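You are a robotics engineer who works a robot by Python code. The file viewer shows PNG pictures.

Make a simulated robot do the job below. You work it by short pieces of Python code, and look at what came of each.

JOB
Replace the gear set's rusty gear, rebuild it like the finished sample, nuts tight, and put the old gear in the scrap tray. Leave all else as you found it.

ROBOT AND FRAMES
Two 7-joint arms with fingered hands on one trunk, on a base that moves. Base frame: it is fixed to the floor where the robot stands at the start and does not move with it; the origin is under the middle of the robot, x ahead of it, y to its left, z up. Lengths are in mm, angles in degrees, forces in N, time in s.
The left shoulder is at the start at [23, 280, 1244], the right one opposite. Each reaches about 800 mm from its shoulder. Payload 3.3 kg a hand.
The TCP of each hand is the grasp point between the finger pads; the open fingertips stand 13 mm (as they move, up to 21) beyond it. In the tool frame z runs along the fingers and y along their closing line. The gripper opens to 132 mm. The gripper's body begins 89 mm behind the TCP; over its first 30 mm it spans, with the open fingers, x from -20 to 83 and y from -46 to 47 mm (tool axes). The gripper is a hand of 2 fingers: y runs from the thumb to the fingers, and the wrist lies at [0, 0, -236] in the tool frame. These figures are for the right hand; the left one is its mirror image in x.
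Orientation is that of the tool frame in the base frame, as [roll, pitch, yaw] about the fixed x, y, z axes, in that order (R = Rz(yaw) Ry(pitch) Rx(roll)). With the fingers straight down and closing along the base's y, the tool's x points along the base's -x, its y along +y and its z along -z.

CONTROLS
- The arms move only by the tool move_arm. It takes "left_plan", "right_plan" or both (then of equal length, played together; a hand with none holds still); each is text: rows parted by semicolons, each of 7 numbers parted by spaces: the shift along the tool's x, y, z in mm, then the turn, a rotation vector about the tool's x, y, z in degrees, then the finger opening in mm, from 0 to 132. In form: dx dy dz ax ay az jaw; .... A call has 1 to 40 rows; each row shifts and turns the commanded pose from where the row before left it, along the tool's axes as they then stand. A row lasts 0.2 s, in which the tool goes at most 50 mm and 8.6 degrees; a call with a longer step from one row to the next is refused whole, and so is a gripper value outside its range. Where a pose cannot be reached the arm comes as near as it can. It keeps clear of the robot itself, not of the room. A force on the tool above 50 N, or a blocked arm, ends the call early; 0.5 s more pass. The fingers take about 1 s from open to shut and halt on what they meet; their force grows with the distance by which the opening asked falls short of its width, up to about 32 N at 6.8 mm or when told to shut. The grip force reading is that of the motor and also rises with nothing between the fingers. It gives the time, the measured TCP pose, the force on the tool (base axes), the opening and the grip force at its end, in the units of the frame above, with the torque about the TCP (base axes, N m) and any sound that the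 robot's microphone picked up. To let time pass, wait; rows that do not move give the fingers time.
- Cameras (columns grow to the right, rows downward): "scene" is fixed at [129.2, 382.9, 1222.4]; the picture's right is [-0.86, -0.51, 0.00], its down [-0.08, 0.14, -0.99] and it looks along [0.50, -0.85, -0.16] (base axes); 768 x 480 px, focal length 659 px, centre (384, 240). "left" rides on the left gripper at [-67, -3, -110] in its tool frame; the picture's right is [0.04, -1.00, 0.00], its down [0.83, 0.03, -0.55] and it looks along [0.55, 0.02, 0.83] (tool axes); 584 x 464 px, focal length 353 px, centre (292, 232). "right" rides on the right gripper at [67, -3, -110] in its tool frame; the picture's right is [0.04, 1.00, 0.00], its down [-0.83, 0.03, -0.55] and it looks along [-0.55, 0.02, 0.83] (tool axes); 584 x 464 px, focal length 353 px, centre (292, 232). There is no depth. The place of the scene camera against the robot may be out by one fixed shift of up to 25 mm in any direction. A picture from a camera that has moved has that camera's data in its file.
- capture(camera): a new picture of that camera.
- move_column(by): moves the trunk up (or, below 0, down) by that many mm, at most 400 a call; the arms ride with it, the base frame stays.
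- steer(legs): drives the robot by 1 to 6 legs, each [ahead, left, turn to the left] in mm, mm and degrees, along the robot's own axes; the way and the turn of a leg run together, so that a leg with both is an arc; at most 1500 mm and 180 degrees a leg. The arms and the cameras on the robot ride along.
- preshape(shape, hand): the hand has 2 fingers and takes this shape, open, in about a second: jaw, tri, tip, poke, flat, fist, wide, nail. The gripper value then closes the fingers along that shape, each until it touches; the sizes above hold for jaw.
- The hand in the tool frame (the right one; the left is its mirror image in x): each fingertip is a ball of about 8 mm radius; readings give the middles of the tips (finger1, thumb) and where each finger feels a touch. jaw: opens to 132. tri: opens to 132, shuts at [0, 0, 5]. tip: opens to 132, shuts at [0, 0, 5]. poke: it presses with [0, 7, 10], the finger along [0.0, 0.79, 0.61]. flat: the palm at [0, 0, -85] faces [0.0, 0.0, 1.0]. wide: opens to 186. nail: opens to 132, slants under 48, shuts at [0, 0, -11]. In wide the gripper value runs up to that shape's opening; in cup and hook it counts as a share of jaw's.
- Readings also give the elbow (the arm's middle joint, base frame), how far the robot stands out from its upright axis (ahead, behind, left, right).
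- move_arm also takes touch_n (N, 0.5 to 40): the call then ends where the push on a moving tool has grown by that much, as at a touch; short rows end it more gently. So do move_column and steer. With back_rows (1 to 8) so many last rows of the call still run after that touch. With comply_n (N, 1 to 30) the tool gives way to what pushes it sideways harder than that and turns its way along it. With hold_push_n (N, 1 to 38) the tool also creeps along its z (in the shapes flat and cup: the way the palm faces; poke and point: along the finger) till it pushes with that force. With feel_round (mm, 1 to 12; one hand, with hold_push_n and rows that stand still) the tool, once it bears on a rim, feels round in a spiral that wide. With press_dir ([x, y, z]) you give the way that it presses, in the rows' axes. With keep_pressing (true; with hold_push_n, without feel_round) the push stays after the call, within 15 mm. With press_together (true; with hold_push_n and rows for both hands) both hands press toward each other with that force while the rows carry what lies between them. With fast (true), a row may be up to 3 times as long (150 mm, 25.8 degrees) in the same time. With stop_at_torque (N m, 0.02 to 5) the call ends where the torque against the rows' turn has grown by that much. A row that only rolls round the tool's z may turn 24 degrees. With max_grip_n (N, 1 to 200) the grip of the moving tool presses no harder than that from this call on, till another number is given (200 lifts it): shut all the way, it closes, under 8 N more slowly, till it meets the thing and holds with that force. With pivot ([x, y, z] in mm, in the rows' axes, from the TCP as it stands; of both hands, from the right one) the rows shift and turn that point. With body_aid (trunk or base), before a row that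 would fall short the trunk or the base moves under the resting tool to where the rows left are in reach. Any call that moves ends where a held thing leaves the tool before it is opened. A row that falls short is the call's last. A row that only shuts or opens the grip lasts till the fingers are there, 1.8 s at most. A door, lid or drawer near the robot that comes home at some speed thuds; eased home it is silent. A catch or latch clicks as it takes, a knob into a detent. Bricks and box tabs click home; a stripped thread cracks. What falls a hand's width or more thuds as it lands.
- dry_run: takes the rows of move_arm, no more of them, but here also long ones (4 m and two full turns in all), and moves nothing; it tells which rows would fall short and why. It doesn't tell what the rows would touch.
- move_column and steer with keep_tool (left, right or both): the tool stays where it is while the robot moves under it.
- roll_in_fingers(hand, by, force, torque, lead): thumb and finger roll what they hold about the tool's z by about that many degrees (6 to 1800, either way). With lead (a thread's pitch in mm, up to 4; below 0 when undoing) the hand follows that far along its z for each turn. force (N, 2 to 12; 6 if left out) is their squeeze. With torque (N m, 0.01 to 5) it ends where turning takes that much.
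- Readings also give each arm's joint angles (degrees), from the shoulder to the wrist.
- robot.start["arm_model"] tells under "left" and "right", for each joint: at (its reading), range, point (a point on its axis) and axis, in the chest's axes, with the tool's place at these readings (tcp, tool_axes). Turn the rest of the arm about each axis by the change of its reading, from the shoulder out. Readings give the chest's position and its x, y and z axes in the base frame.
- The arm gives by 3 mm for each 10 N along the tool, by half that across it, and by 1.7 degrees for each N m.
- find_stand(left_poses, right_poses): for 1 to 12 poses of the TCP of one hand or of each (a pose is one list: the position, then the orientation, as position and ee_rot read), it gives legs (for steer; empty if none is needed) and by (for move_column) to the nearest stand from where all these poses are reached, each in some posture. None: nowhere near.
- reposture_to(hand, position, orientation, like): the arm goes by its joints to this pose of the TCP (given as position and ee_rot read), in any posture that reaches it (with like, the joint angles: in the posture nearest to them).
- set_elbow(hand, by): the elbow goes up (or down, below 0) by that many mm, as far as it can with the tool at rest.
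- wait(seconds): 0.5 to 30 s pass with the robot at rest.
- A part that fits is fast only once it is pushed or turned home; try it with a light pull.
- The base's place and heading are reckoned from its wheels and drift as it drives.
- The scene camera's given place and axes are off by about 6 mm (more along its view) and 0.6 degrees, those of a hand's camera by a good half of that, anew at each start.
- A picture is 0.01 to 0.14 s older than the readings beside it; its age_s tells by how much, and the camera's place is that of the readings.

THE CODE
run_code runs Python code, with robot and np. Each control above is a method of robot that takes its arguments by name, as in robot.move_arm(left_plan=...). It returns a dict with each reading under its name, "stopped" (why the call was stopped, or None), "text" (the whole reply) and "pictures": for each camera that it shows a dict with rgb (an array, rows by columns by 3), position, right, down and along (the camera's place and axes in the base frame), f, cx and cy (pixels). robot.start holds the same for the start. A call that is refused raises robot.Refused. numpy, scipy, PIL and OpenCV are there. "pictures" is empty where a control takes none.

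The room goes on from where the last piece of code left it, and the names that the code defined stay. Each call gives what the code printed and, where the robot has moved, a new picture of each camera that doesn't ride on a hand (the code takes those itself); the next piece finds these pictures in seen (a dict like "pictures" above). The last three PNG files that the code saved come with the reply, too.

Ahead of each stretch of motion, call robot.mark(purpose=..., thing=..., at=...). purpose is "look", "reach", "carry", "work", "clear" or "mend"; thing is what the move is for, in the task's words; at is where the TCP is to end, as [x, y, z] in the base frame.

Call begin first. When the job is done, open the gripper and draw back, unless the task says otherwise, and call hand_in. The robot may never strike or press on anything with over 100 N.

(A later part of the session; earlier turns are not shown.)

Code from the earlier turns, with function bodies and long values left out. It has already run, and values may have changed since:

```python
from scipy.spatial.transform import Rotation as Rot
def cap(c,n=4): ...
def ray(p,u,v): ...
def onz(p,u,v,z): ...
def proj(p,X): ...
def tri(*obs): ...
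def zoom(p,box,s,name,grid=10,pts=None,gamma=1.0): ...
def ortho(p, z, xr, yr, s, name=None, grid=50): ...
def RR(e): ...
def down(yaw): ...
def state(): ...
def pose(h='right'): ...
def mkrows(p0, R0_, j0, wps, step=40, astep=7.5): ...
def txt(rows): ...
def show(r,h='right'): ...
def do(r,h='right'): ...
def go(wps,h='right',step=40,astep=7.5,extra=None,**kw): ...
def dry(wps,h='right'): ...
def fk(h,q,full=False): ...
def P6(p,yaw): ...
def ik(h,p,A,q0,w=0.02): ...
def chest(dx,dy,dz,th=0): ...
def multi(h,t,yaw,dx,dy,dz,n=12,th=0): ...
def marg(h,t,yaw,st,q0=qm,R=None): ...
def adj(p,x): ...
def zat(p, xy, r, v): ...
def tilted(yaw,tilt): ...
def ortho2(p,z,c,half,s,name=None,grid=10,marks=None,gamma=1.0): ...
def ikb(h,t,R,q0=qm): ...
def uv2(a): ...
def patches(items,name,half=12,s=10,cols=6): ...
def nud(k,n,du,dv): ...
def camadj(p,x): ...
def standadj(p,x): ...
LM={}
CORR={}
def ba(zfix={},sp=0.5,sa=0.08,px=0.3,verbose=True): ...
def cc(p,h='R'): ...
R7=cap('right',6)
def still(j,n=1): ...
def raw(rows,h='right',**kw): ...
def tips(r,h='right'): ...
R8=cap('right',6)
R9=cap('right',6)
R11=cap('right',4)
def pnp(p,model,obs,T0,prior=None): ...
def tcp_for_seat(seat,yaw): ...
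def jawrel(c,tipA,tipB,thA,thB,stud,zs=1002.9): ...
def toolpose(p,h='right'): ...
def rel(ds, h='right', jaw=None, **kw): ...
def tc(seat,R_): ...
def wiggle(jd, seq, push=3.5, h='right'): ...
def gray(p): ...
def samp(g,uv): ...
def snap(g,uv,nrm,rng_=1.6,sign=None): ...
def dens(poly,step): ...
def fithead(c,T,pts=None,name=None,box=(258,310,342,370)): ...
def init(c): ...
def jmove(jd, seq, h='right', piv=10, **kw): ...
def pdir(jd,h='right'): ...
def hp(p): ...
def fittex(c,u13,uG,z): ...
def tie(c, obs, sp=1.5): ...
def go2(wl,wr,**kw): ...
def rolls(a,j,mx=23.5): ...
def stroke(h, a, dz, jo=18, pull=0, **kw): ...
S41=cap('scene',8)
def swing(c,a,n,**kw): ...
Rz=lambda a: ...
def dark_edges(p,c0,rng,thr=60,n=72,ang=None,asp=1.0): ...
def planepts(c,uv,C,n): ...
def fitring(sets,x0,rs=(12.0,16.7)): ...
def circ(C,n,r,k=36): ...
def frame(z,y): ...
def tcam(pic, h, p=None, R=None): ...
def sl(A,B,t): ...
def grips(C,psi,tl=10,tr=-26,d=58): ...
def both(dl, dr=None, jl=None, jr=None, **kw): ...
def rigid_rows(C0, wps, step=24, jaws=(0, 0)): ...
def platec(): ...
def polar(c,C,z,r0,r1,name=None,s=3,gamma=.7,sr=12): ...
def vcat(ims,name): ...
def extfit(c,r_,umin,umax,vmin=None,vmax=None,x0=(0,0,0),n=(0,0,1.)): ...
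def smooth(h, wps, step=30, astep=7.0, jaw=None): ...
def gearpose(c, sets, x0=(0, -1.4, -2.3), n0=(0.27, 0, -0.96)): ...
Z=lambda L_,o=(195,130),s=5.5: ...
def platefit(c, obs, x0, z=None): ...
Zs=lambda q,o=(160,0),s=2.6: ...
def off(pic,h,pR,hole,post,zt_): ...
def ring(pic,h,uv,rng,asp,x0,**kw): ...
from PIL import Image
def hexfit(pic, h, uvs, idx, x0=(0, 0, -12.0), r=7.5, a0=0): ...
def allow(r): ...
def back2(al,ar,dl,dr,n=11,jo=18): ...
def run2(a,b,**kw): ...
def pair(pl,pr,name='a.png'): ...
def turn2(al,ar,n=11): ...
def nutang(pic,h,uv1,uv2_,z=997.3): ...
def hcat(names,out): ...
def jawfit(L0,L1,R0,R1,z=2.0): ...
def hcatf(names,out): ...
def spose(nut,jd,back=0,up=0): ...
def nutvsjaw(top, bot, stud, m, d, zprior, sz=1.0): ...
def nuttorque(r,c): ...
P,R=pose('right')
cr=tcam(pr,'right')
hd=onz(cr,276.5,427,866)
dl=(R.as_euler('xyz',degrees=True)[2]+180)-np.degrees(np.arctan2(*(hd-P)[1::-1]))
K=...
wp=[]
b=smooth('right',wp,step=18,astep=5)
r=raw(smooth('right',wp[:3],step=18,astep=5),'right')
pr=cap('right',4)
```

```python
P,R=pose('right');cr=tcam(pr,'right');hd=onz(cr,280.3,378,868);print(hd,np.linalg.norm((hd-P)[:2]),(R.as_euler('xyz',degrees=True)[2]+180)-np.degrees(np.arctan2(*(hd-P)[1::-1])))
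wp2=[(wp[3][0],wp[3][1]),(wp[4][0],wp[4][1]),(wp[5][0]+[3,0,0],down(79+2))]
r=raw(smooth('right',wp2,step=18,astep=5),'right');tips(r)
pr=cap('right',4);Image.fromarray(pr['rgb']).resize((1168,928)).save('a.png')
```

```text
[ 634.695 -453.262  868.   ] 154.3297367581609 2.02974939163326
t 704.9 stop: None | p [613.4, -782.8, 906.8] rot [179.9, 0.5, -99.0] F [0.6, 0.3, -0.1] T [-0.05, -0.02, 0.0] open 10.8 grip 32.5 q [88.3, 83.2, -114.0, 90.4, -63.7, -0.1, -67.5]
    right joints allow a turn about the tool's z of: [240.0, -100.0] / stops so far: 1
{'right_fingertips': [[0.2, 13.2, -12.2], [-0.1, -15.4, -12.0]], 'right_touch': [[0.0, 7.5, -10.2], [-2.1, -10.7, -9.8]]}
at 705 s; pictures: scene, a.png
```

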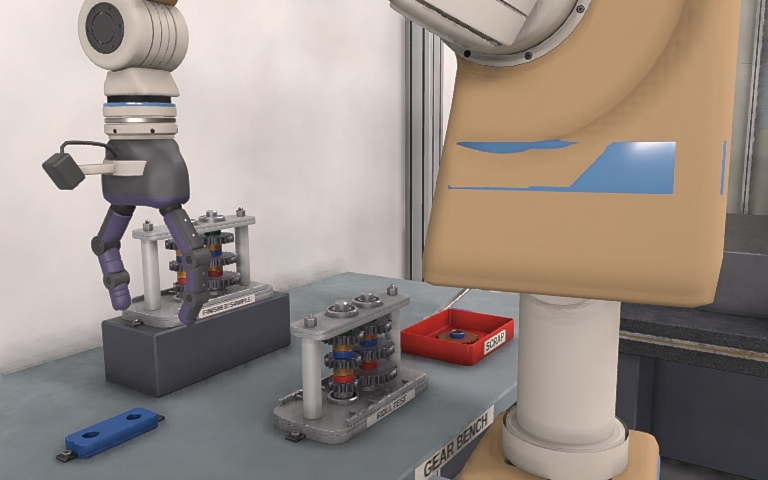

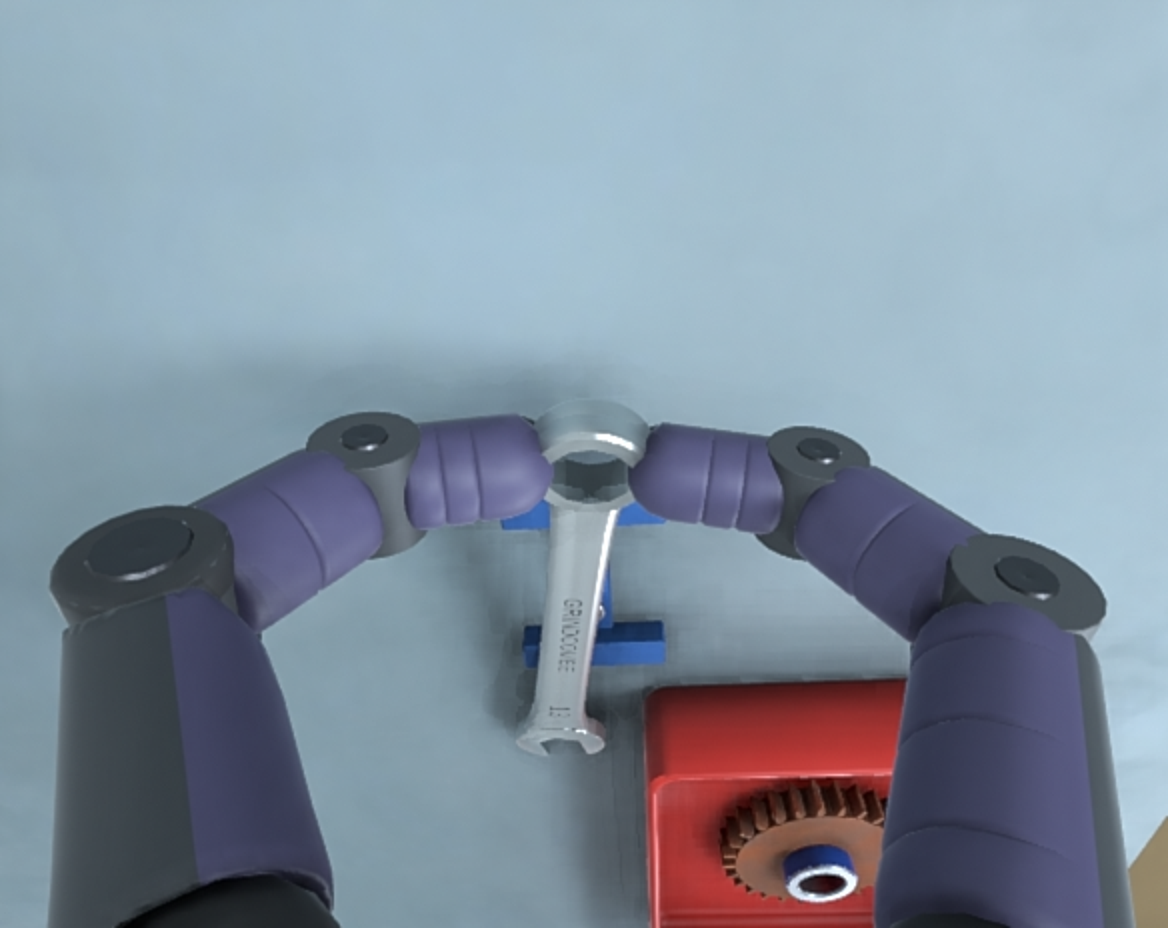

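```python
P,R=pose('right');cr=tcam(pr,'right')
def headpos(c,uv,ringtop):
    o,dd=ray(c,*uv);dd=dd/np.linalg.norm(dd);oc=o-ringtop;b_=oc@dd;t=-b_+np.sqrt(b_**2-(oc@oc-151.5**2));return o+t*dd
rt=P+R.apply([-1.5,-1.5,-11.5]);H=headpos(cr,(280.5,370),rt);print(rt,H,np.degrees(np.arcsin((rt-H)[2]/151.5)))
print('far bar',onz(cr,262.5,332.5,870),onz(cr,332,330.5,870),'near',onz(cr,251,264.5,870),onz(cr,332,261,870))
zoom(pr,(235,290,345,400),9,'a.png',gamma=0.8)
```

```text
[ 615.12  -781.655  918.31 ] [ 641.653 -640.057  871.425] 18.027516449222873
far bar [ 647.952 -677.722  870.   ] [ 604.431 -675.006  870.   ] near [ 645.023 -732.958  870.   ] [ 601.372 -730.594  870.   ]
at 705 s; pictures: a.png
```

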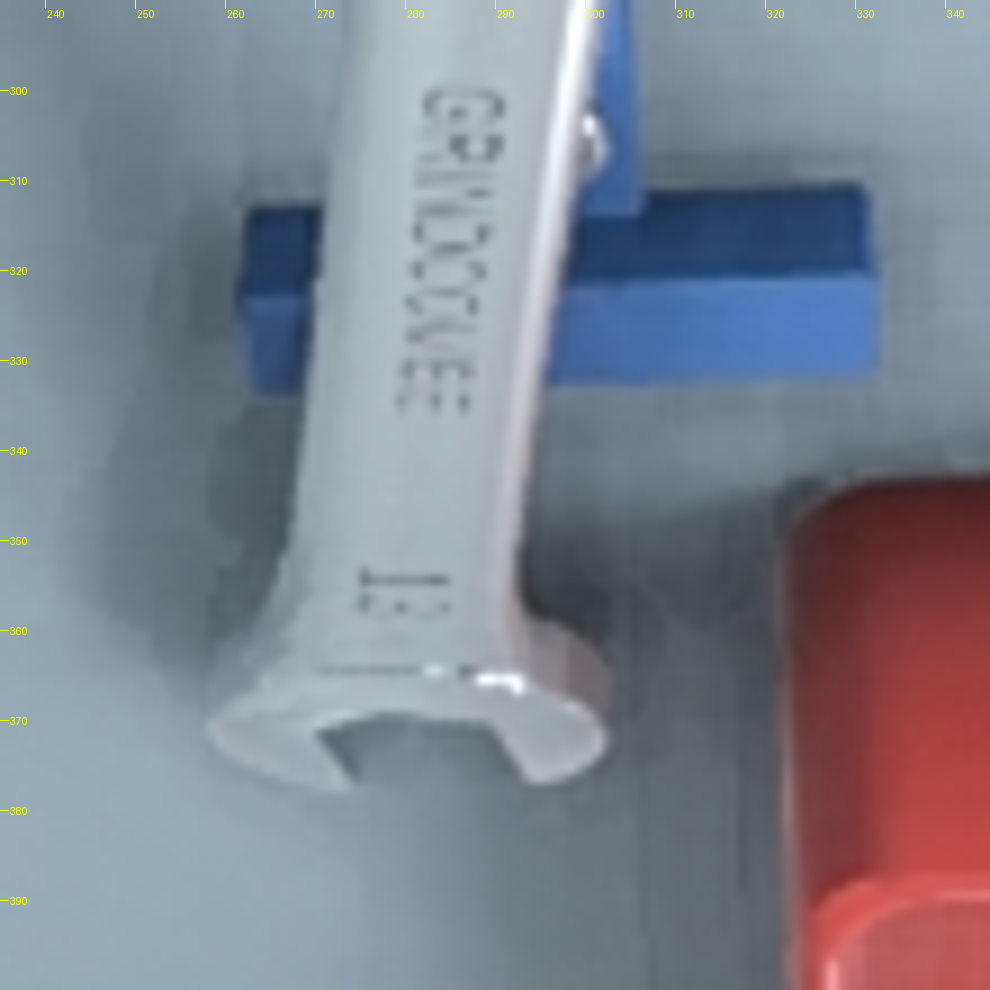

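```python
P,R=pose('right');e=(H-rt)*[1,1,0];e/=np.linalg.norm(e)
r=rel([(e*10+[0,0,24],1)],'right');tips(r)
qs=[robot.capture(camera='right') for i in range(5)]
print([ (q.get('taken'),q['pictures']['right'].get('age_s')) for q in qs])
for i,q in enumerate(qs): zoom(q['pictures']['right'],(250,215,330,400),3,'t%d.png'%i,grid=20)
hcatf(['t%d.png'%i for i in range(5)],'a.png')
```

```text
t 705.5 stop: None | p [615.0, -772.4, 931.9] rot [179.9, 0.5, -99.0] F [0.1, -0.9, -1.0] T [-0.04, 0.0, -0.02] open 10.8 grip 32.1 q [91.5, 84.5, -111.1, 94.2, -69.9, -1.1, -65.3]
    right joints allow a turn about the tool's z of: [230.0, -100.0] / stops so far: 1
{'right_fingertips': [[0.2, 13.2, -12.2], [-0.1, -15.4, -12.0]], 'right_touch': [[0.3, 7.7, -9.9], [-0.9, -11.0, -9.0]]}
[('', 0.029), ('', 0.029), ('', 0.029), ('', 0.029), ('', 0.029)]
at 705 s; pictures: scene, a.png
```

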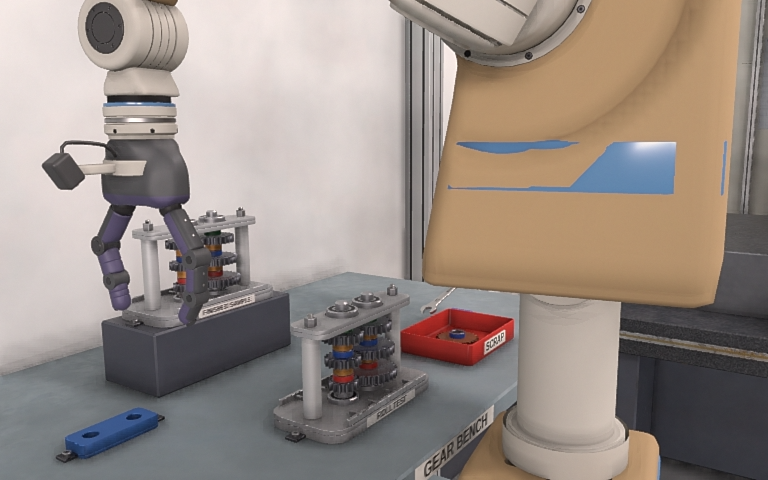

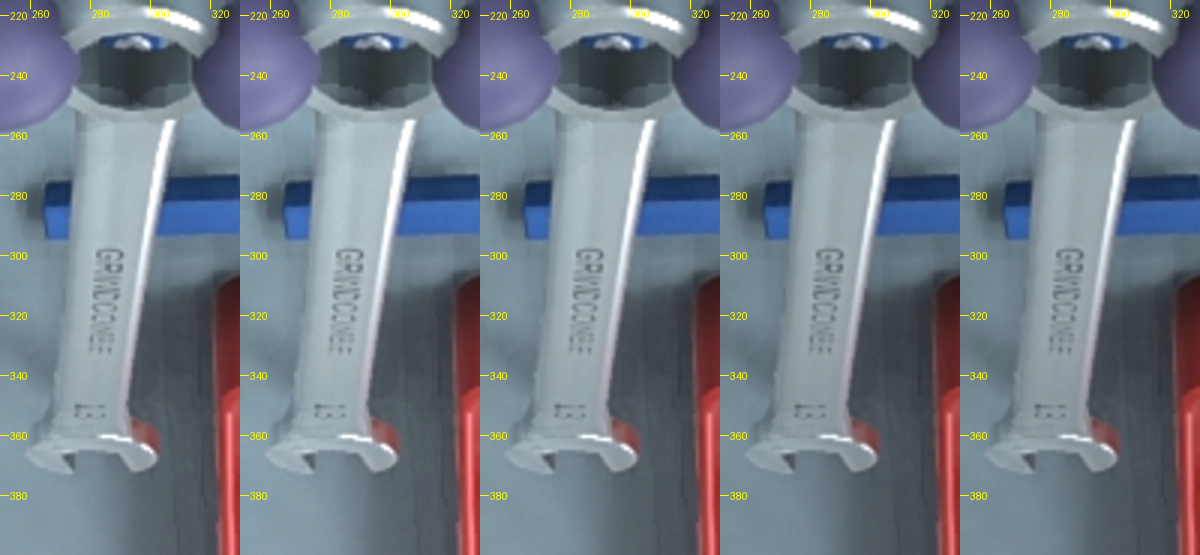

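```python
q0=cap('right',3)
r=do(robot.wait(seconds=3));tips(r)
q1=cap('right',3)
zoom(q0,(250,330,320,390),8,'t0.png',grid=5);zoom(q1,(250,330,320,390),8,'t1.png',grid=5);hcatf(['t0.png','t1.png'],'a.png')
ps=cap('scene',5);zoom(ps,(405,275,485,335),11,'b.png')
```

```text
t 708.5 stop: None | p [615.3, -772.6, 931.9] rot [179.8, 0.5, -99.0] F [0.0, -0.1, -0.1] T [-0.05, 0.04, -0.02] open 10.6 grip 32.0 q [91.6, 84.4, -111.0, 94.1, -70.0, -1.0, -65.3]
    stops so far: 1
{'right_fingertips': [[0.0, 12.5, -10.8], [-0.1, -15.4, -12.0]], 'right_touch': [[0.3, 7.9, -9.8], [-1.2, -9.8, -8.3]]}
at 708 s; pictures: scene, a.png, b.png
```

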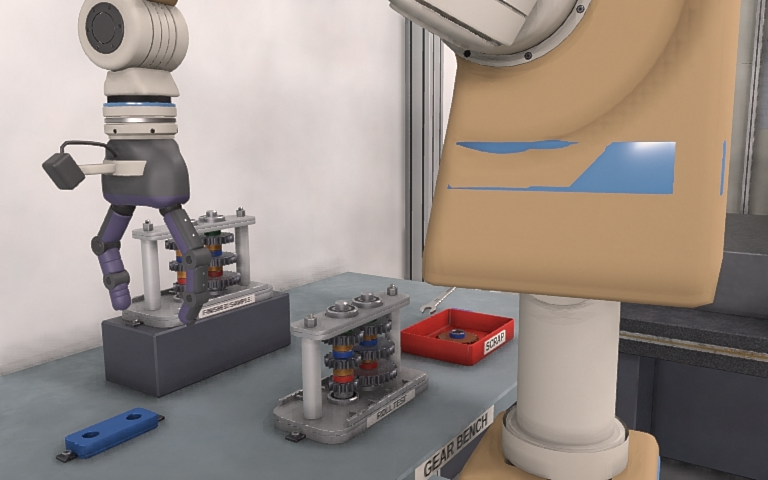

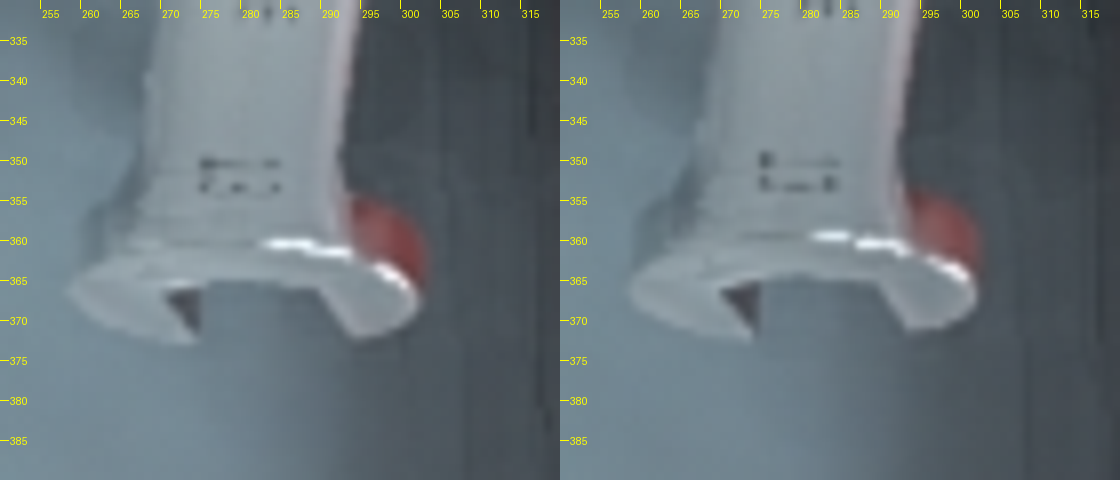

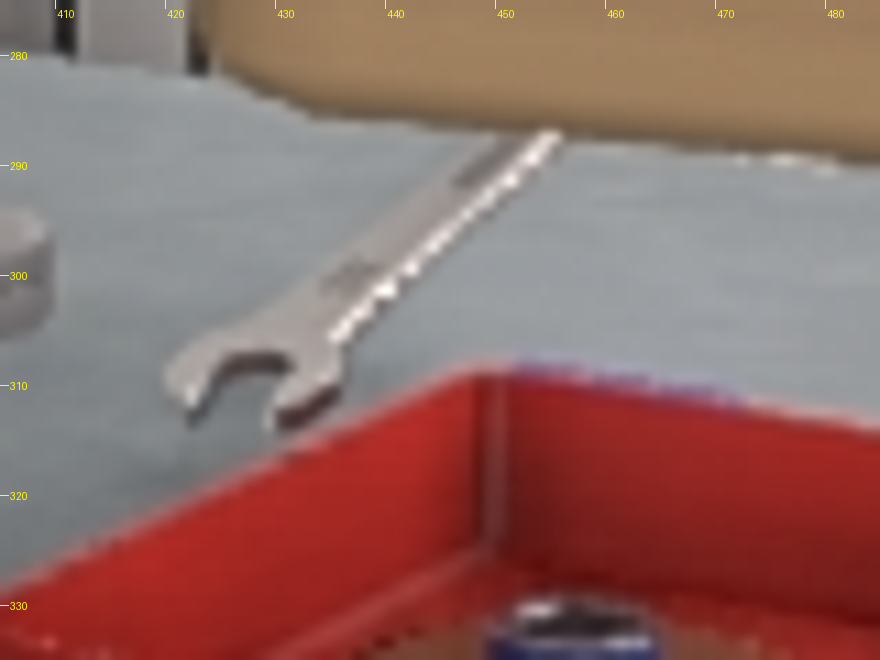

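```python
print({k:LM[k].round(1) for k in ('sshL','sshR','sclL','sclR','bsA','bsB','ring','w13')})
P,R=pose('right')
def rpose(nut,jd,back=0,pitch=0,lean=0,z0=991.8):
    # ring pinch: TCP for a seat at nut-back along jd, spanner sloping down by pitch, hand leaning toward the head by lean
    hdir=jd-15.0;seat=np.r_[nut[:2],z0]-back*uv2(jd)
    ringc=seat-152*np.cos(np.radians(pitch))*uv2(hdir)+[0,0,152*np.sin(np.radians(pitch))]
    Rr=down(hdir+2.0)*Rot.from_euler('y',lean,degrees=True)
    return ringc-Rr.apply([-1.5,-1.5,-10])+[0,0,2.5],Rr
print(rpose(LM['studL'],193,0,0,10)[1].apply([0,0,-1]))
for nut,js in (('studL',(208,203,193,135)),('studR',(187,125))):
  for lean in (0,12,25):
    for jd_ in js:
        p,Rr=rpose(LM[nut],jd_,20 if jd_>185 else 0,0,lean)
        rows=mkrows(P,R,0,[((720,-400,1060),down(165),0),(p+[0,0,50],Rr,0),(p,Rr,0)],60,10)
        t=robot.dry_run(right_plan=txt(rows))['text'];print(nut,lean,jd_,p.round(),t.split('\n')[0][:330])
```

```text
{'sshL': array([ 865.4, -273.6, 1092.4]), 'sshR': array([ 861.6, -328. , 1092.7]), 'sclL': array([ 868.9, -180.2,  958.3]), 'sclR': array([ 860.1, -419.6,  953.8]), 'bsA': array([770.1,  -2.8, 866.7]), 'bsB': array([ 763. , -117. ,  867.6]), 'ring': array([ 866.2, -655.2,  868.1]), 'w13': array([ 748.5, -629.9,  865.7])}
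[-0.174  0.     0.985]
studL 0 208 [ 746. -154.  984.] right hand would fall short: row 13, 14, 15 (row 13: the arm would meet the robot's body; short by 31.0 mm and 4.0 degrees; no clear posture reaches the last pose from here; it does with the base 71.0 mm ahead and 71.0 to the left; it does with the tool turned by [13.0, -8.0, 0.0] degrees about the base axes; with body_aid the r
studL 0 203 [ 749. -169.  984.] right hand would fall short: row 12, 13, 14 (row 12: the arm would meet the robot's body; short by 7.0 mm and 1.0 degrees; no clear posture reaches the last pose from here; it does with the base 71.0 mm ahead and 71.0 to the left; it does with the tool turned by [15.0, 3.0, 0.0] degrees about the base axes; with body_aid the rob
studL 0 193 [ 751. -199.  984.] right hand would fall short: row 13, 14 (row 13: the arm would meet the robot's body; short by 39.0 mm and 3.0 degrees; no clear posture reaches the last pose from here; it does with the base 100.0 mm ahead and 0.0 to the left; it does with the tool turned by [15.0, 0.0, 0.0] degrees about the base axes; with body_aid the robot 
studL 0 135 [ 654. -330.  984.] every row is in reach
studL 12 208 [ 748. -153.  985.] right hand would fall short: row 14, 15 (row 14: the arm would meet the robot's body; short by 48.0 mm and 6.0 degrees; no clear posture reaches the last pose from here; it does with the base 71.0 mm ahead and 71.0 to the left; it does with the tool turned by [14.0, 4.0, 3.0] degrees about the base axes; with body_aid the robot 
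studL 12 203 [ 751. -168.  985.] right hand would fall short: row 13, 14 (row 13: the arm would meet the robot's body; short by 38.0 mm and 4.0 degrees; no clear posture reaches the last pose from here; it does with the base 71.0 mm ahead and 71.0 to the left; it does with the tool turned by [14.0, 3.0, 3.0] degrees about the base axes; with body_aid the robot 
studL 12 193 [ 753. -199.  985.] right hand would fall short: row 13, 14 (row 13: the arm would meet the robot's body; short by 15.0 mm and 1.0 degrees; no clear posture reaches the last pose from here; it does with the base 100.0 mm ahead and 0.0 to the left; it does with the tool turned by [15.0, 0.0, 3.0] degrees about the base axes; with body_aid the robot 
studL 12 135 [ 655. -332.  985.] every row is in reach
studL 25 208 [ 750. -153.  986.] right hand would fall short: row 14 (row 14: the arm would meet the robot's body; short by 19.0 mm and 3.0 degrees; no clear posture reaches the last pose from here; it does with the base 71.0 mm ahead and 71.0 to the left; it does with the tool turned by [13.0, 4.0, 6.0] degrees about the base axes; with body_aid the robot look
studL 25 203 [ 753. -168.  986.] right hand would fall short: row 13 (row 13: the arm would meet the robot's body; short by 9.0 mm and 1.0 degrees; no clear posture reaches the last pose from here; it does with the base 100.0 mm ahead and 0.0 to the left; it does with the tool turned by [13.0, 2.0, 6.0] degrees about the base axes; with body_aid the robot looks
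studL 25 193 [ 756. -199.  986.] every row is in reach
studL 25 135 [ 656. -334.  986.] every row is in reach
studR 0 187 [ 740. -393.  984.] every row is in reach
studR 0 125 [ 619. -517.  984.] every row is in reach
studR 12 187 [ 742. -393.  985.] every row is in reach
studR 12 125 [ 620. -519.  985.] every row is in reach
studR 25 187 [ 744. -393.  986.] every row is in reach
studR 25 125 [ 621. -521.  986.] every row is in reach
at 708 s; pictures: scene
```

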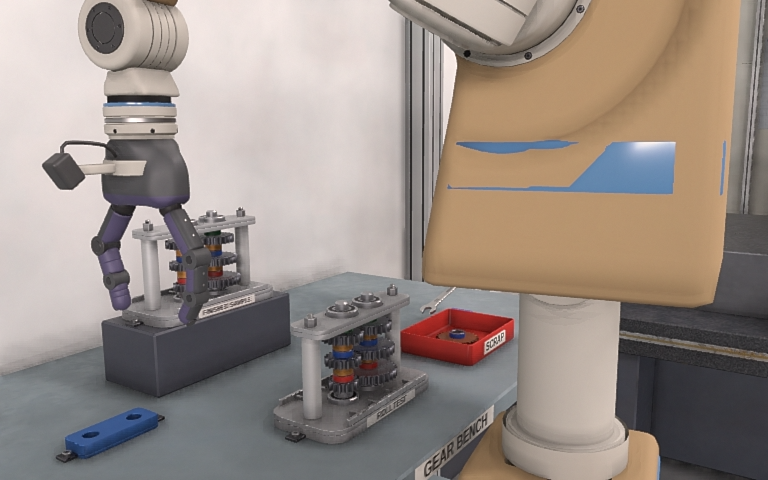

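```python
P,R=pose('right');cr=tcam(q1,'right');rt=P+R.apply([-1.5,-1.5,-11.5]);H=headpos(cr,(280.3,366),rt);print(R.inv().apply(H-P),np.degrees(np.arcsin((rt-H)[2]/151.5)))
Hh=R.inv().apply(H-P)   # top of the head at the seat, tool frame
jdR=187.0;Rr=down(jdR-15+2.2)
pR=np.r_[LM['studR'][:2],988.7+9+9]-27*uv2(jdR)-Rr.apply(Hh);print(pR)
b=smooth('right',[((640,-745,990),down(88)),((715,-600,1052),down(130)),((745,-440,pR[2]+18),down(165)),(pR,Rr)],step=26,astep=6)
print(len(b),robot.dry_run(right_plan=txt(b))['text'])
robot.mark(purpose='carry',thing='spanner to the right nut',at=list(pR.round(1)))
r=raw(b,'right');tips(r)
pr=cap('right',5);ps=cap('scene',5);pl=cap('left',4);cr=tcam(pr,'right')
zoom(pr,(235,320,335,410),9,'a.png',grid=5,gamma=0.9,pts=[proj(cr,LM['studR'])]);zoom(ps,(340,255,420,315),11,'b.png')
```

```text
[-144.217   -5.895   39.142] 19.034629179927986
[ 738.022 -389.571 1045.842]
21 every row is in reach
right fingertips at the last pose, as now bent (base frame): [[736.0, -402.0, 1054.0], [739.0, -373.0, 1055.0]]
t 713.7 stop: None | p [736.4, -389.1, 1042.2] rot [179.8, -0.3, -5.9] F [0.1, 0.5, -0.6] T [0.01, -0.08, -0.02] open 9.9 grip 32.0 q [110.4, 17.3, -117.1, 89.1, -69.5, 18.9, -97.2]
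    right joints allow a turn about the tool's z of: [270.0, -90.0] / stops so far: 1
{'right_fingertips': [[0.0, 12.5, -10.8], [-0.1, -15.4, -12.0]], 'right_touch': [[-0.2, 8.2, -10.1], [-0.8, -9.7, -9.3]]}
at 714 s; pictures: scene, a.png, b.png
```

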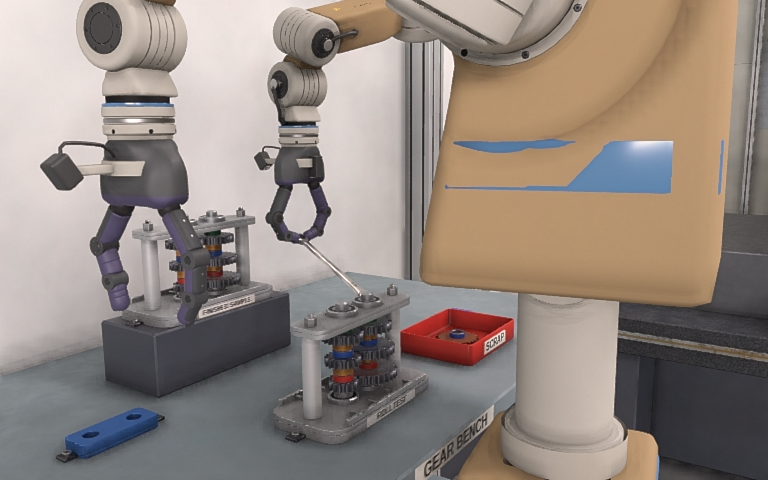

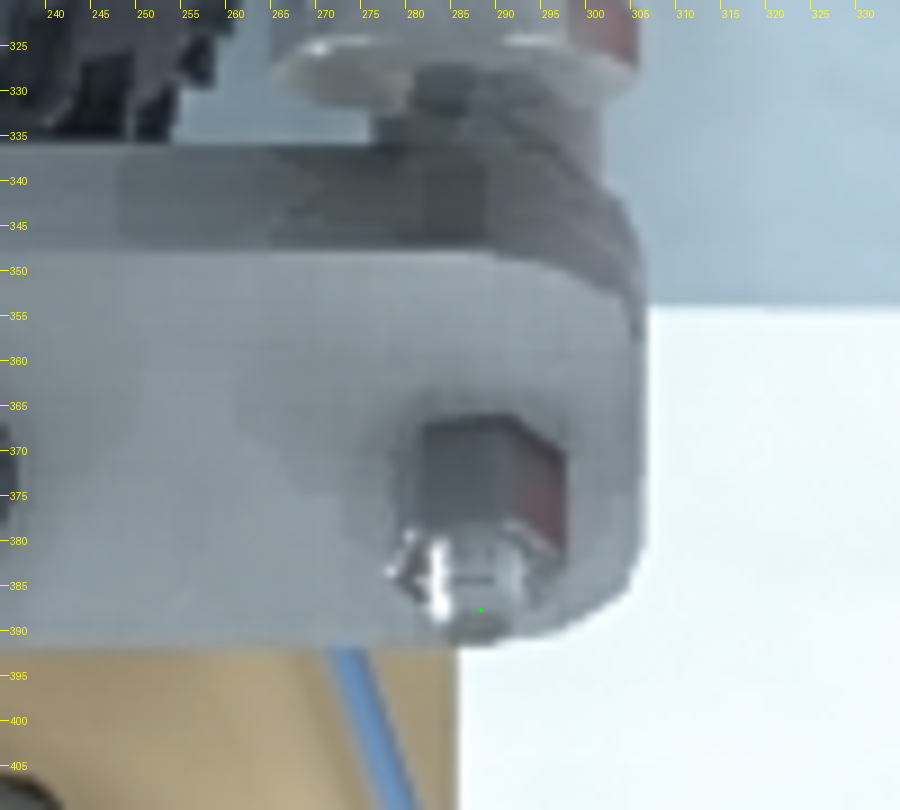

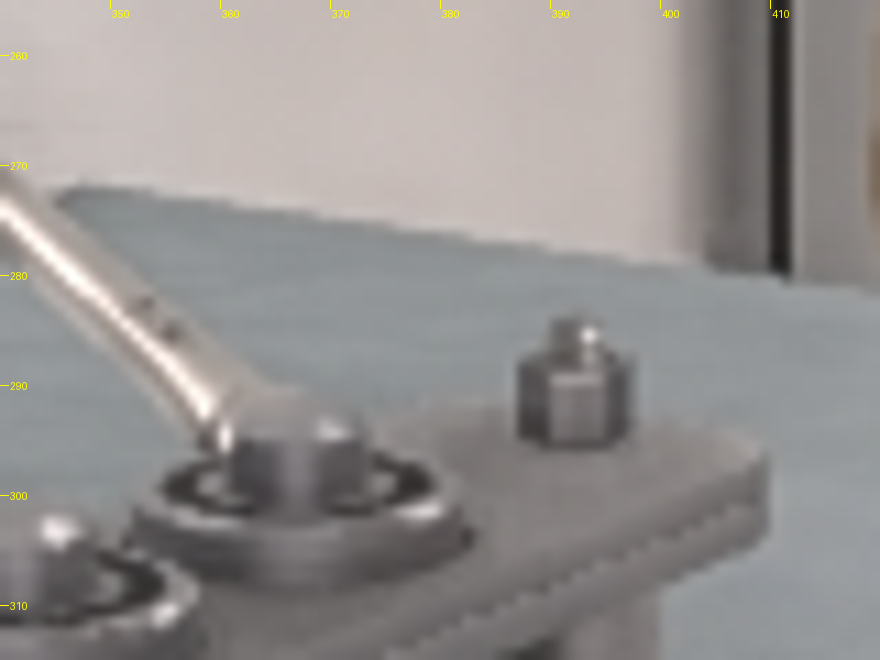

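```python
P,R=pose('right');rt=P+R.apply([-1.5,-1.5,-11.5]);H=headpos(cr,(286,328.5),rt);th=np.degrees(np.arcsin((rt-H)[2]/151.5));print(H,R.inv().apply(H-P),th)
zoom(pr,(235,200,345,350),7,'a.png',grid=10,gamma=0.9);zoom(pl,(280,400,460,464),6,'b.png',gamma=0.9)
S=dict(CORR['S0'],rgb=ps['rgb']);zoom(ps,(285,225,385,310),10,'c.png',pts=list(proj(S,[rt,H])))
```

```text
[ 604.266 -372.735  978.561] [-133.448   -2.915   62.931] 29.727593027032977
at 714 s; pictures: a.png, b.png, c.png
```

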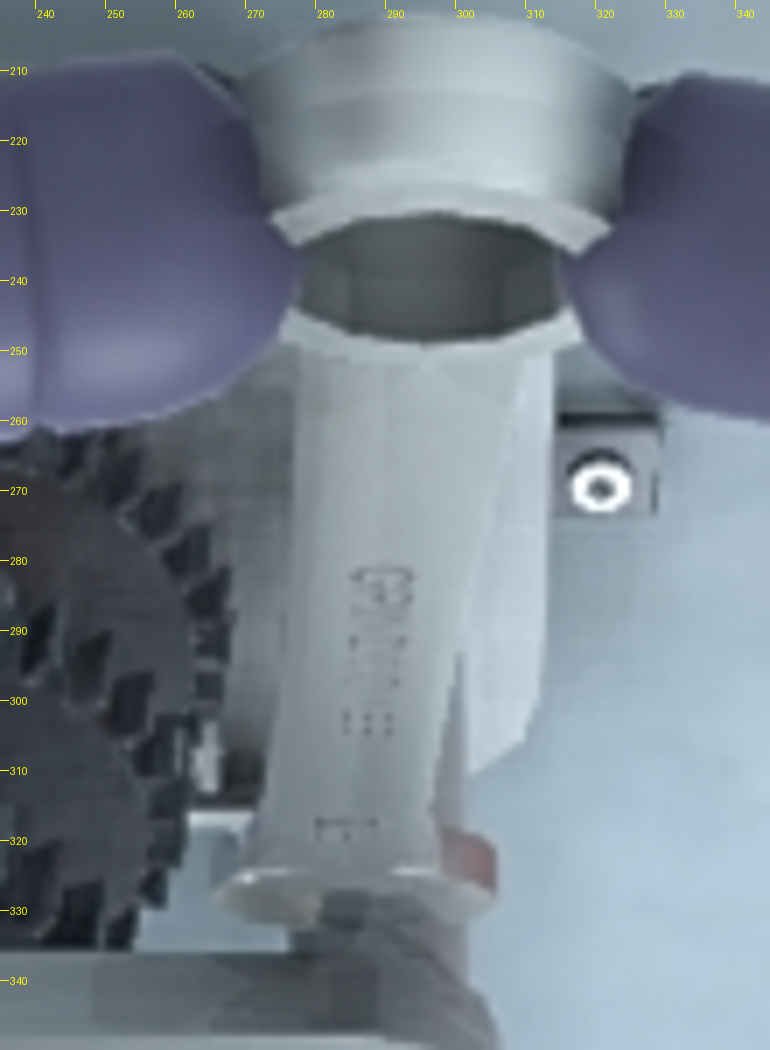

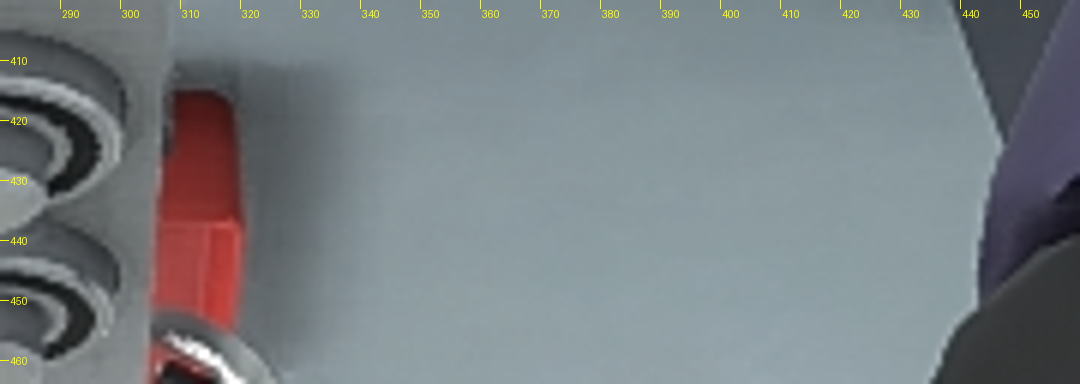

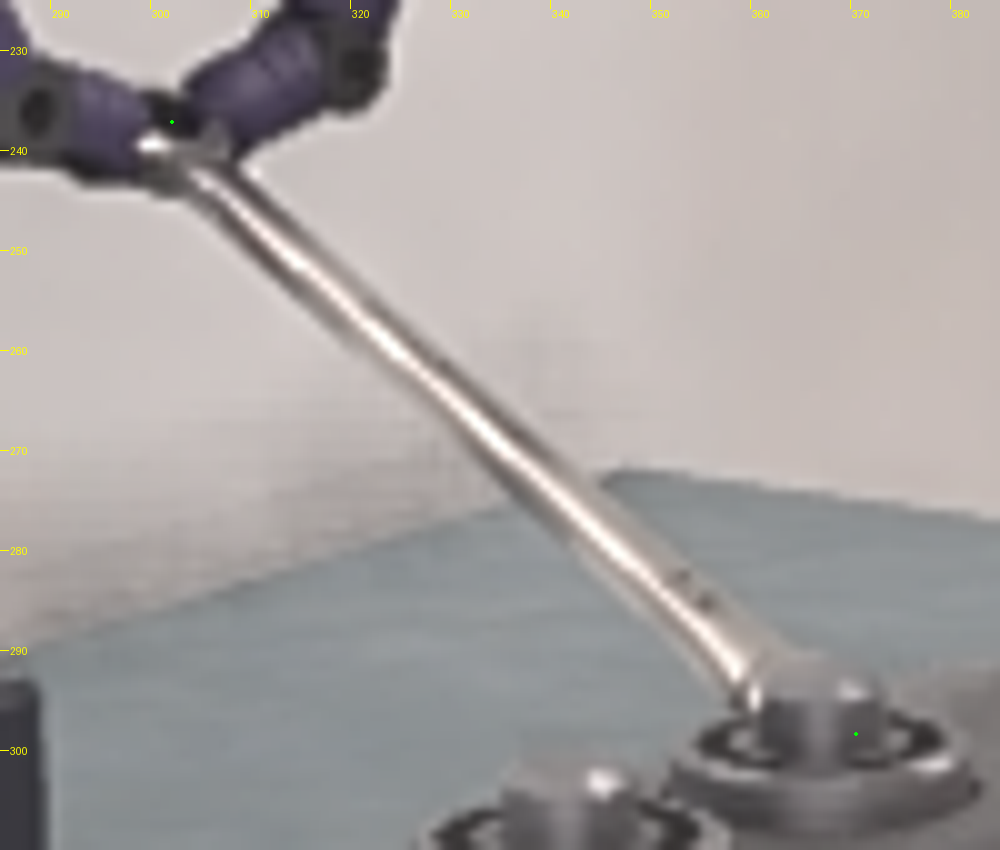

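```python
P,R=pose('right')
b=smooth('right',[(P+[7,0,4],R),(P+[5,2,24],R),(P+[-4,3.5,29],R),(P+[-11,4,28],R)],step=8)
r=raw(b,'right');tips(r)
pr=cap('right',5);ps=cap('scene',5);cr=tcam(pr,'right')
zoom(pr,(235,290,335,380),9,'a.png',grid=5,gamma=0.9,pts=[proj(cr,LM['studR'])]);zoom(ps,(340,255,420,315),11,'b.png')
```

```text
t 715.8 stop: None | p [726.9, -385.6, 1071.1] rot [179.8, -0.3, -5.9] F [-0.4, 0.3, -0.2] T [0.0, -0.07, 0.02] open 9.9 grip 31.9 q [113.9, 17.8, -114.7, 92.1, -72.3, 21.1, -95.0]
    right joints allow a turn about the tool's z of: [270.0, -90.0] / stops so far: 1
{'right_fingertips': [[0.0, 12.5, -10.8], [-0.1, -15.4, -12.0]], 'right_touch': [[-0.3, 8.4, -9.5], [-0.6, -10.5, -8.3]]}
at 716 s; pictures: scene, a.png, b.png
```

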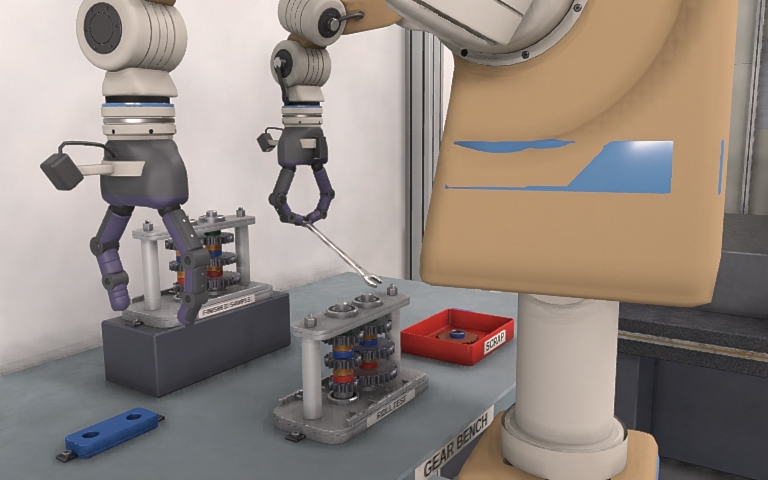

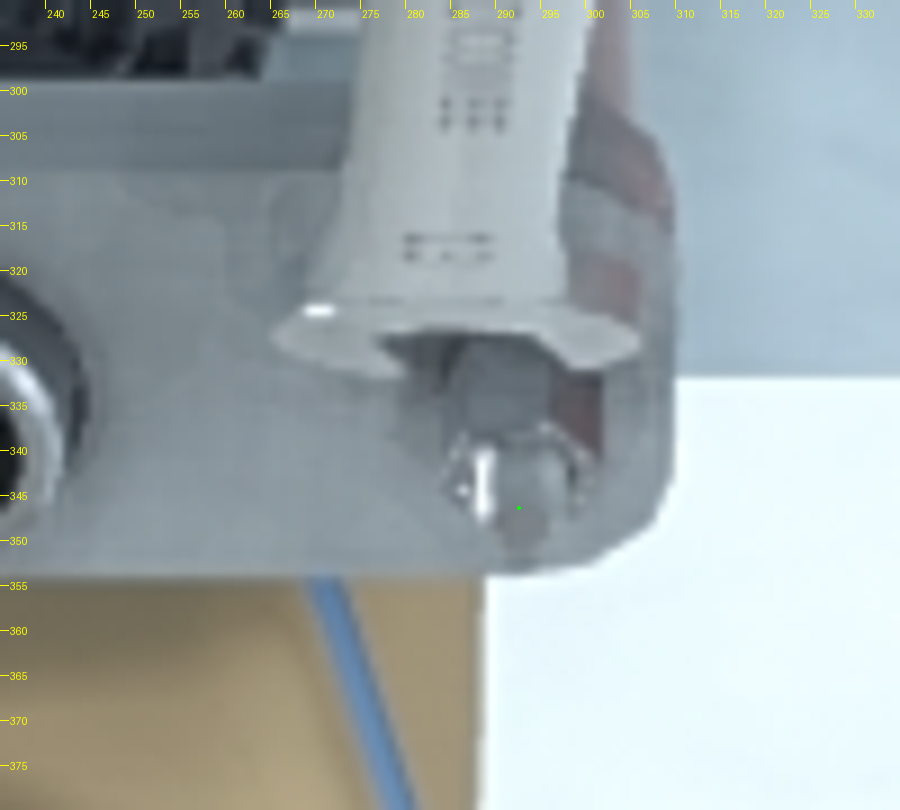

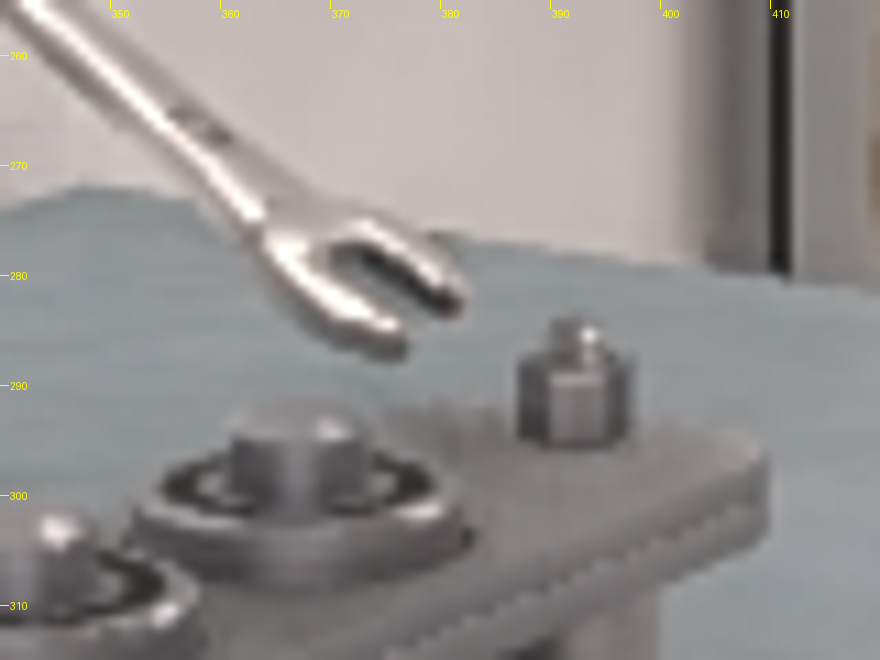

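```python
S=dict(CORR['S0'],rgb=ps['rgb']);P,R=pose('right')
c2=tie(cr,{'studR':(292.7,348.3)},sp=3)
tl=tri((c2,279.5,332),(S,377.2,285));tr=tri((c2,298.5,331),(S,382.3,281));print(tl,tr)
rt=P+R.apply([-1.5,-1.5,-11.5]);H=headpos(cr,(285.3,327.5),rt);print(H,H+c2['position']-cr['position'])
```

```text
tie [ 0.87 -0.06 -1.1 ] res [ 0. -0.]
(array([ 587.641, -363.579, 1002.192]), [0.2, 0.2]) (array([ 588.957, -378.44 , 1004.11 ]), [0.7, 0.7])
[ 595.171 -368.74  1006.858] [ 596.04  -368.799 1005.755]
at 716 s; pictures: none, as the robot has not moved
```

```python
P,R=pose('right');e=uv2(173.3)
def arcdown(P1,e,Z1,zend,L=159.4,fwd=1.0,n=7):
    D1=np.sqrt(L**2-Z1**2);out=[]
    for k in range(1,n+1):
        dz=(P1[2]-zend)*k/n;D=np.sqrt(L**2-(Z1-dz)**2);out.append(P1-e*(D-D1)+e*fwd*k/n-[0,0,dz])
    return out
P1=P+[-6,1.2,-10]
pts=[P+[-4,0.8,-3],P1]+arcdown(P1,e,82.3,987.0)
b=smooth('right',[(p,R) for p in pts],step=9);print(len(b))
r=raw(b,'right');tips(r)
pr=cap('right',5);ps=cap('scene',5);cr=tcam(pr,'right')
zoom(pr,(235,384,335,464),10,'a.png',grid=5,gamma=0.9,pts=[proj(cr,LM['studR'])]);zoom(ps,(340,265,420,315),12,'b.png');zoom(pr,(200,180,400,464),3,'c.png')
```

```text
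13
t 718.8 stop: None | p [741.1, -386.2, 987.7] rot [179.7, -0.2, -5.9] F [-0.6, 0.0, -0.1] T [-0.01, 0.09, -0.02] open 10.0 grip 32.1 q [102.9, 15.6, -119.4, 84.6, -65.5, 14.1, -98.9]
    right joints allow a turn about the tool's z of: [280.0, -80.0] / stops so far: 1
{'right_fingertips': [[0.0, 12.5, -10.8], [-0.1, -15.4, -12.0]], 'right_touch': [[-0.1, 7.8, -9.5], [0.2, -10.9, -9.4]]}
at 719 s; pictures: scene, a.png, b.png, c.png
```

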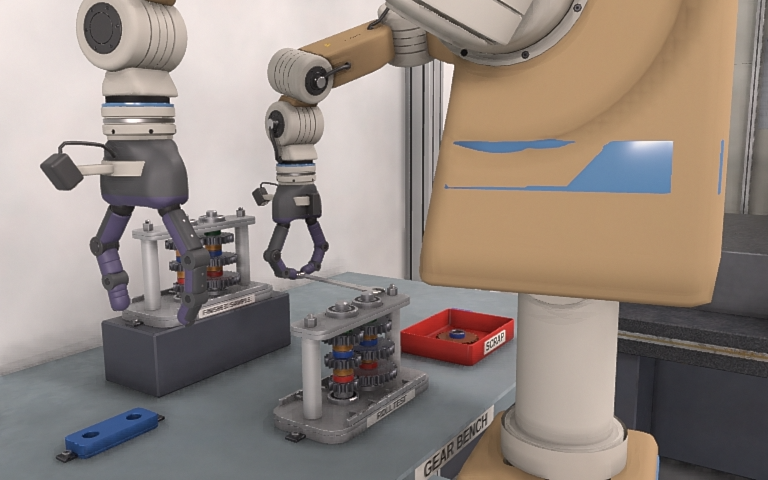

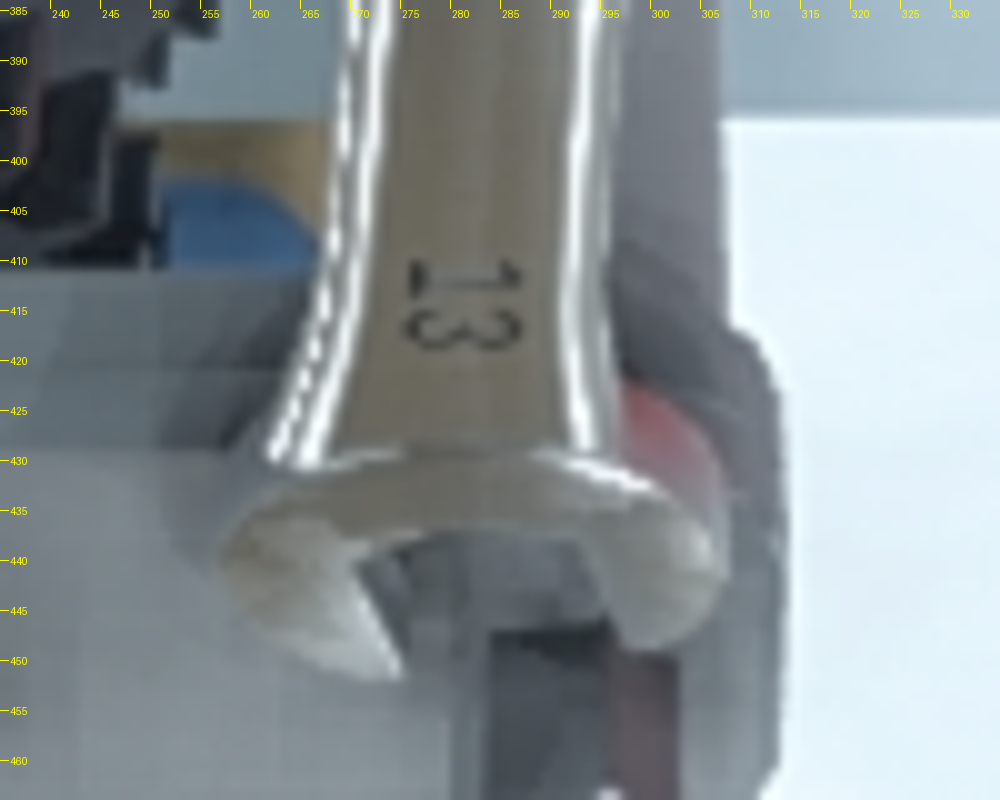

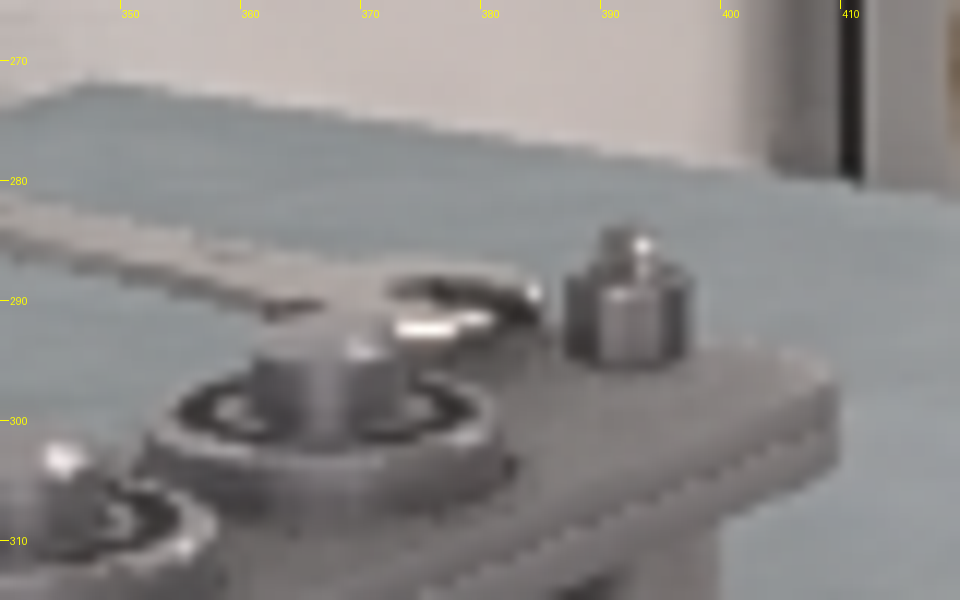

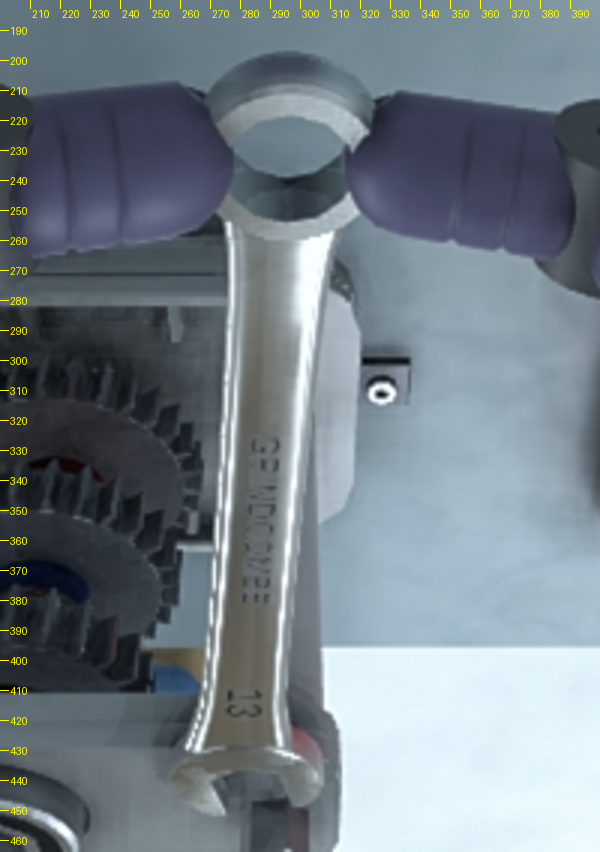

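```python
def jawnut(c,L0,L1,R0,R1,B1,B2,zt=993.7,zb=988.7):
    p=[onz(c,*q,zt) for q in (L0,L1,R0,R1)];dl=p[1]-p[0];dr=p[3]-p[2];d=dl/np.linalg.norm(dl)+dr/np.linalg.norm(dr);d/=np.linalg.norm(d);nn=np.array([-d[1],d[0],0])
    m=(p[0]+p[2])/2;mid=np.mean(p,0)
    a,b_=onz(c,*B1,zb),onz(c,*B2,zb);e=(b_-a)/np.linalg.norm(b_-a);f=np.array([e[1],-e[0],0]);f*=np.sign(f@d);N=(a+b_)/2+6.5*f
    jd=np.degrees(np.arctan2(d[1],d[0]))%360;fd=np.degrees(np.arctan2(f[1],f[0]))%360
    print('jd',jd.round(1),'flat dir',fd.round(1),'edge',np.linalg.norm(b_-a).round(1),'gap',abs((p[0]+p[1]-p[2]-p[3])@nn/2).round(1),'nut',N.round(1),'ahead of root',((N-m)@d).round(1),'to +90 side',((N-mid)@nn).round(2));return N,m,jd
N,m_,jd=jawnut(cr,(270.5,440.5),(275,451.7),(293.5,438.5),(297,448),(283.8,447.2),(295.8,446))
P,R=pose('right');print(np.degrees(np.arctan2(*(m_-P-R.apply([-1,-1.5,0]))[1::-1])))
```

```text
jd 186.5 flat dir 188.5 edge 7.8 gap 14.0 nut [ 566.7 -372.   988.7] ahead of root 26.0 to +90 side 1.27
173.5210597954647
at 719 s; pictures: none, as the robot has not moved
```

```python
robot.mark(purpose='work',thing='right nut',at=[720.5,-390,987.5])
u=uv2(187.3);s=uv2(277.3)
r=rel([(1.3*s+2*u,1),(19.5*u,10)],'right',touch_n=4);tips(r)
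pr=cap('right',5);ps=cap('scene',5);cr=tcam(pr,'right')
zoom(pr,(235,384,335,464),10,'a.png',grid=5,gamma=0.9);zoom(ps,(360,272,410,302),18,'b.png',grid=5,gamma=0.8)
```

```text
t 721.5 stop: None | p [718.4, -390.6, 987.7] rot [179.7, -0.3, -5.9] F [-0.5, 0.2, -1.1] T [-0.01, 0.05, -0.02] open 10.2 grip 32.4 q [103.4, 18.2, -117.9, 92.2, -66.0, 11.1, -94.5]
    right joints allow a turn about the tool's z of: [270.0, -90.0] / stops so far: 1
{'right_fingertips': [[0.0, 12.5, -10.8], [-0.1, -15.4, -12.0]], 'right_touch': [[-0.1, 8.0, -9.5], [-0.4, -10.9, -8.3]]}
at 722 s; pictures: scene, a.png, b.png
```

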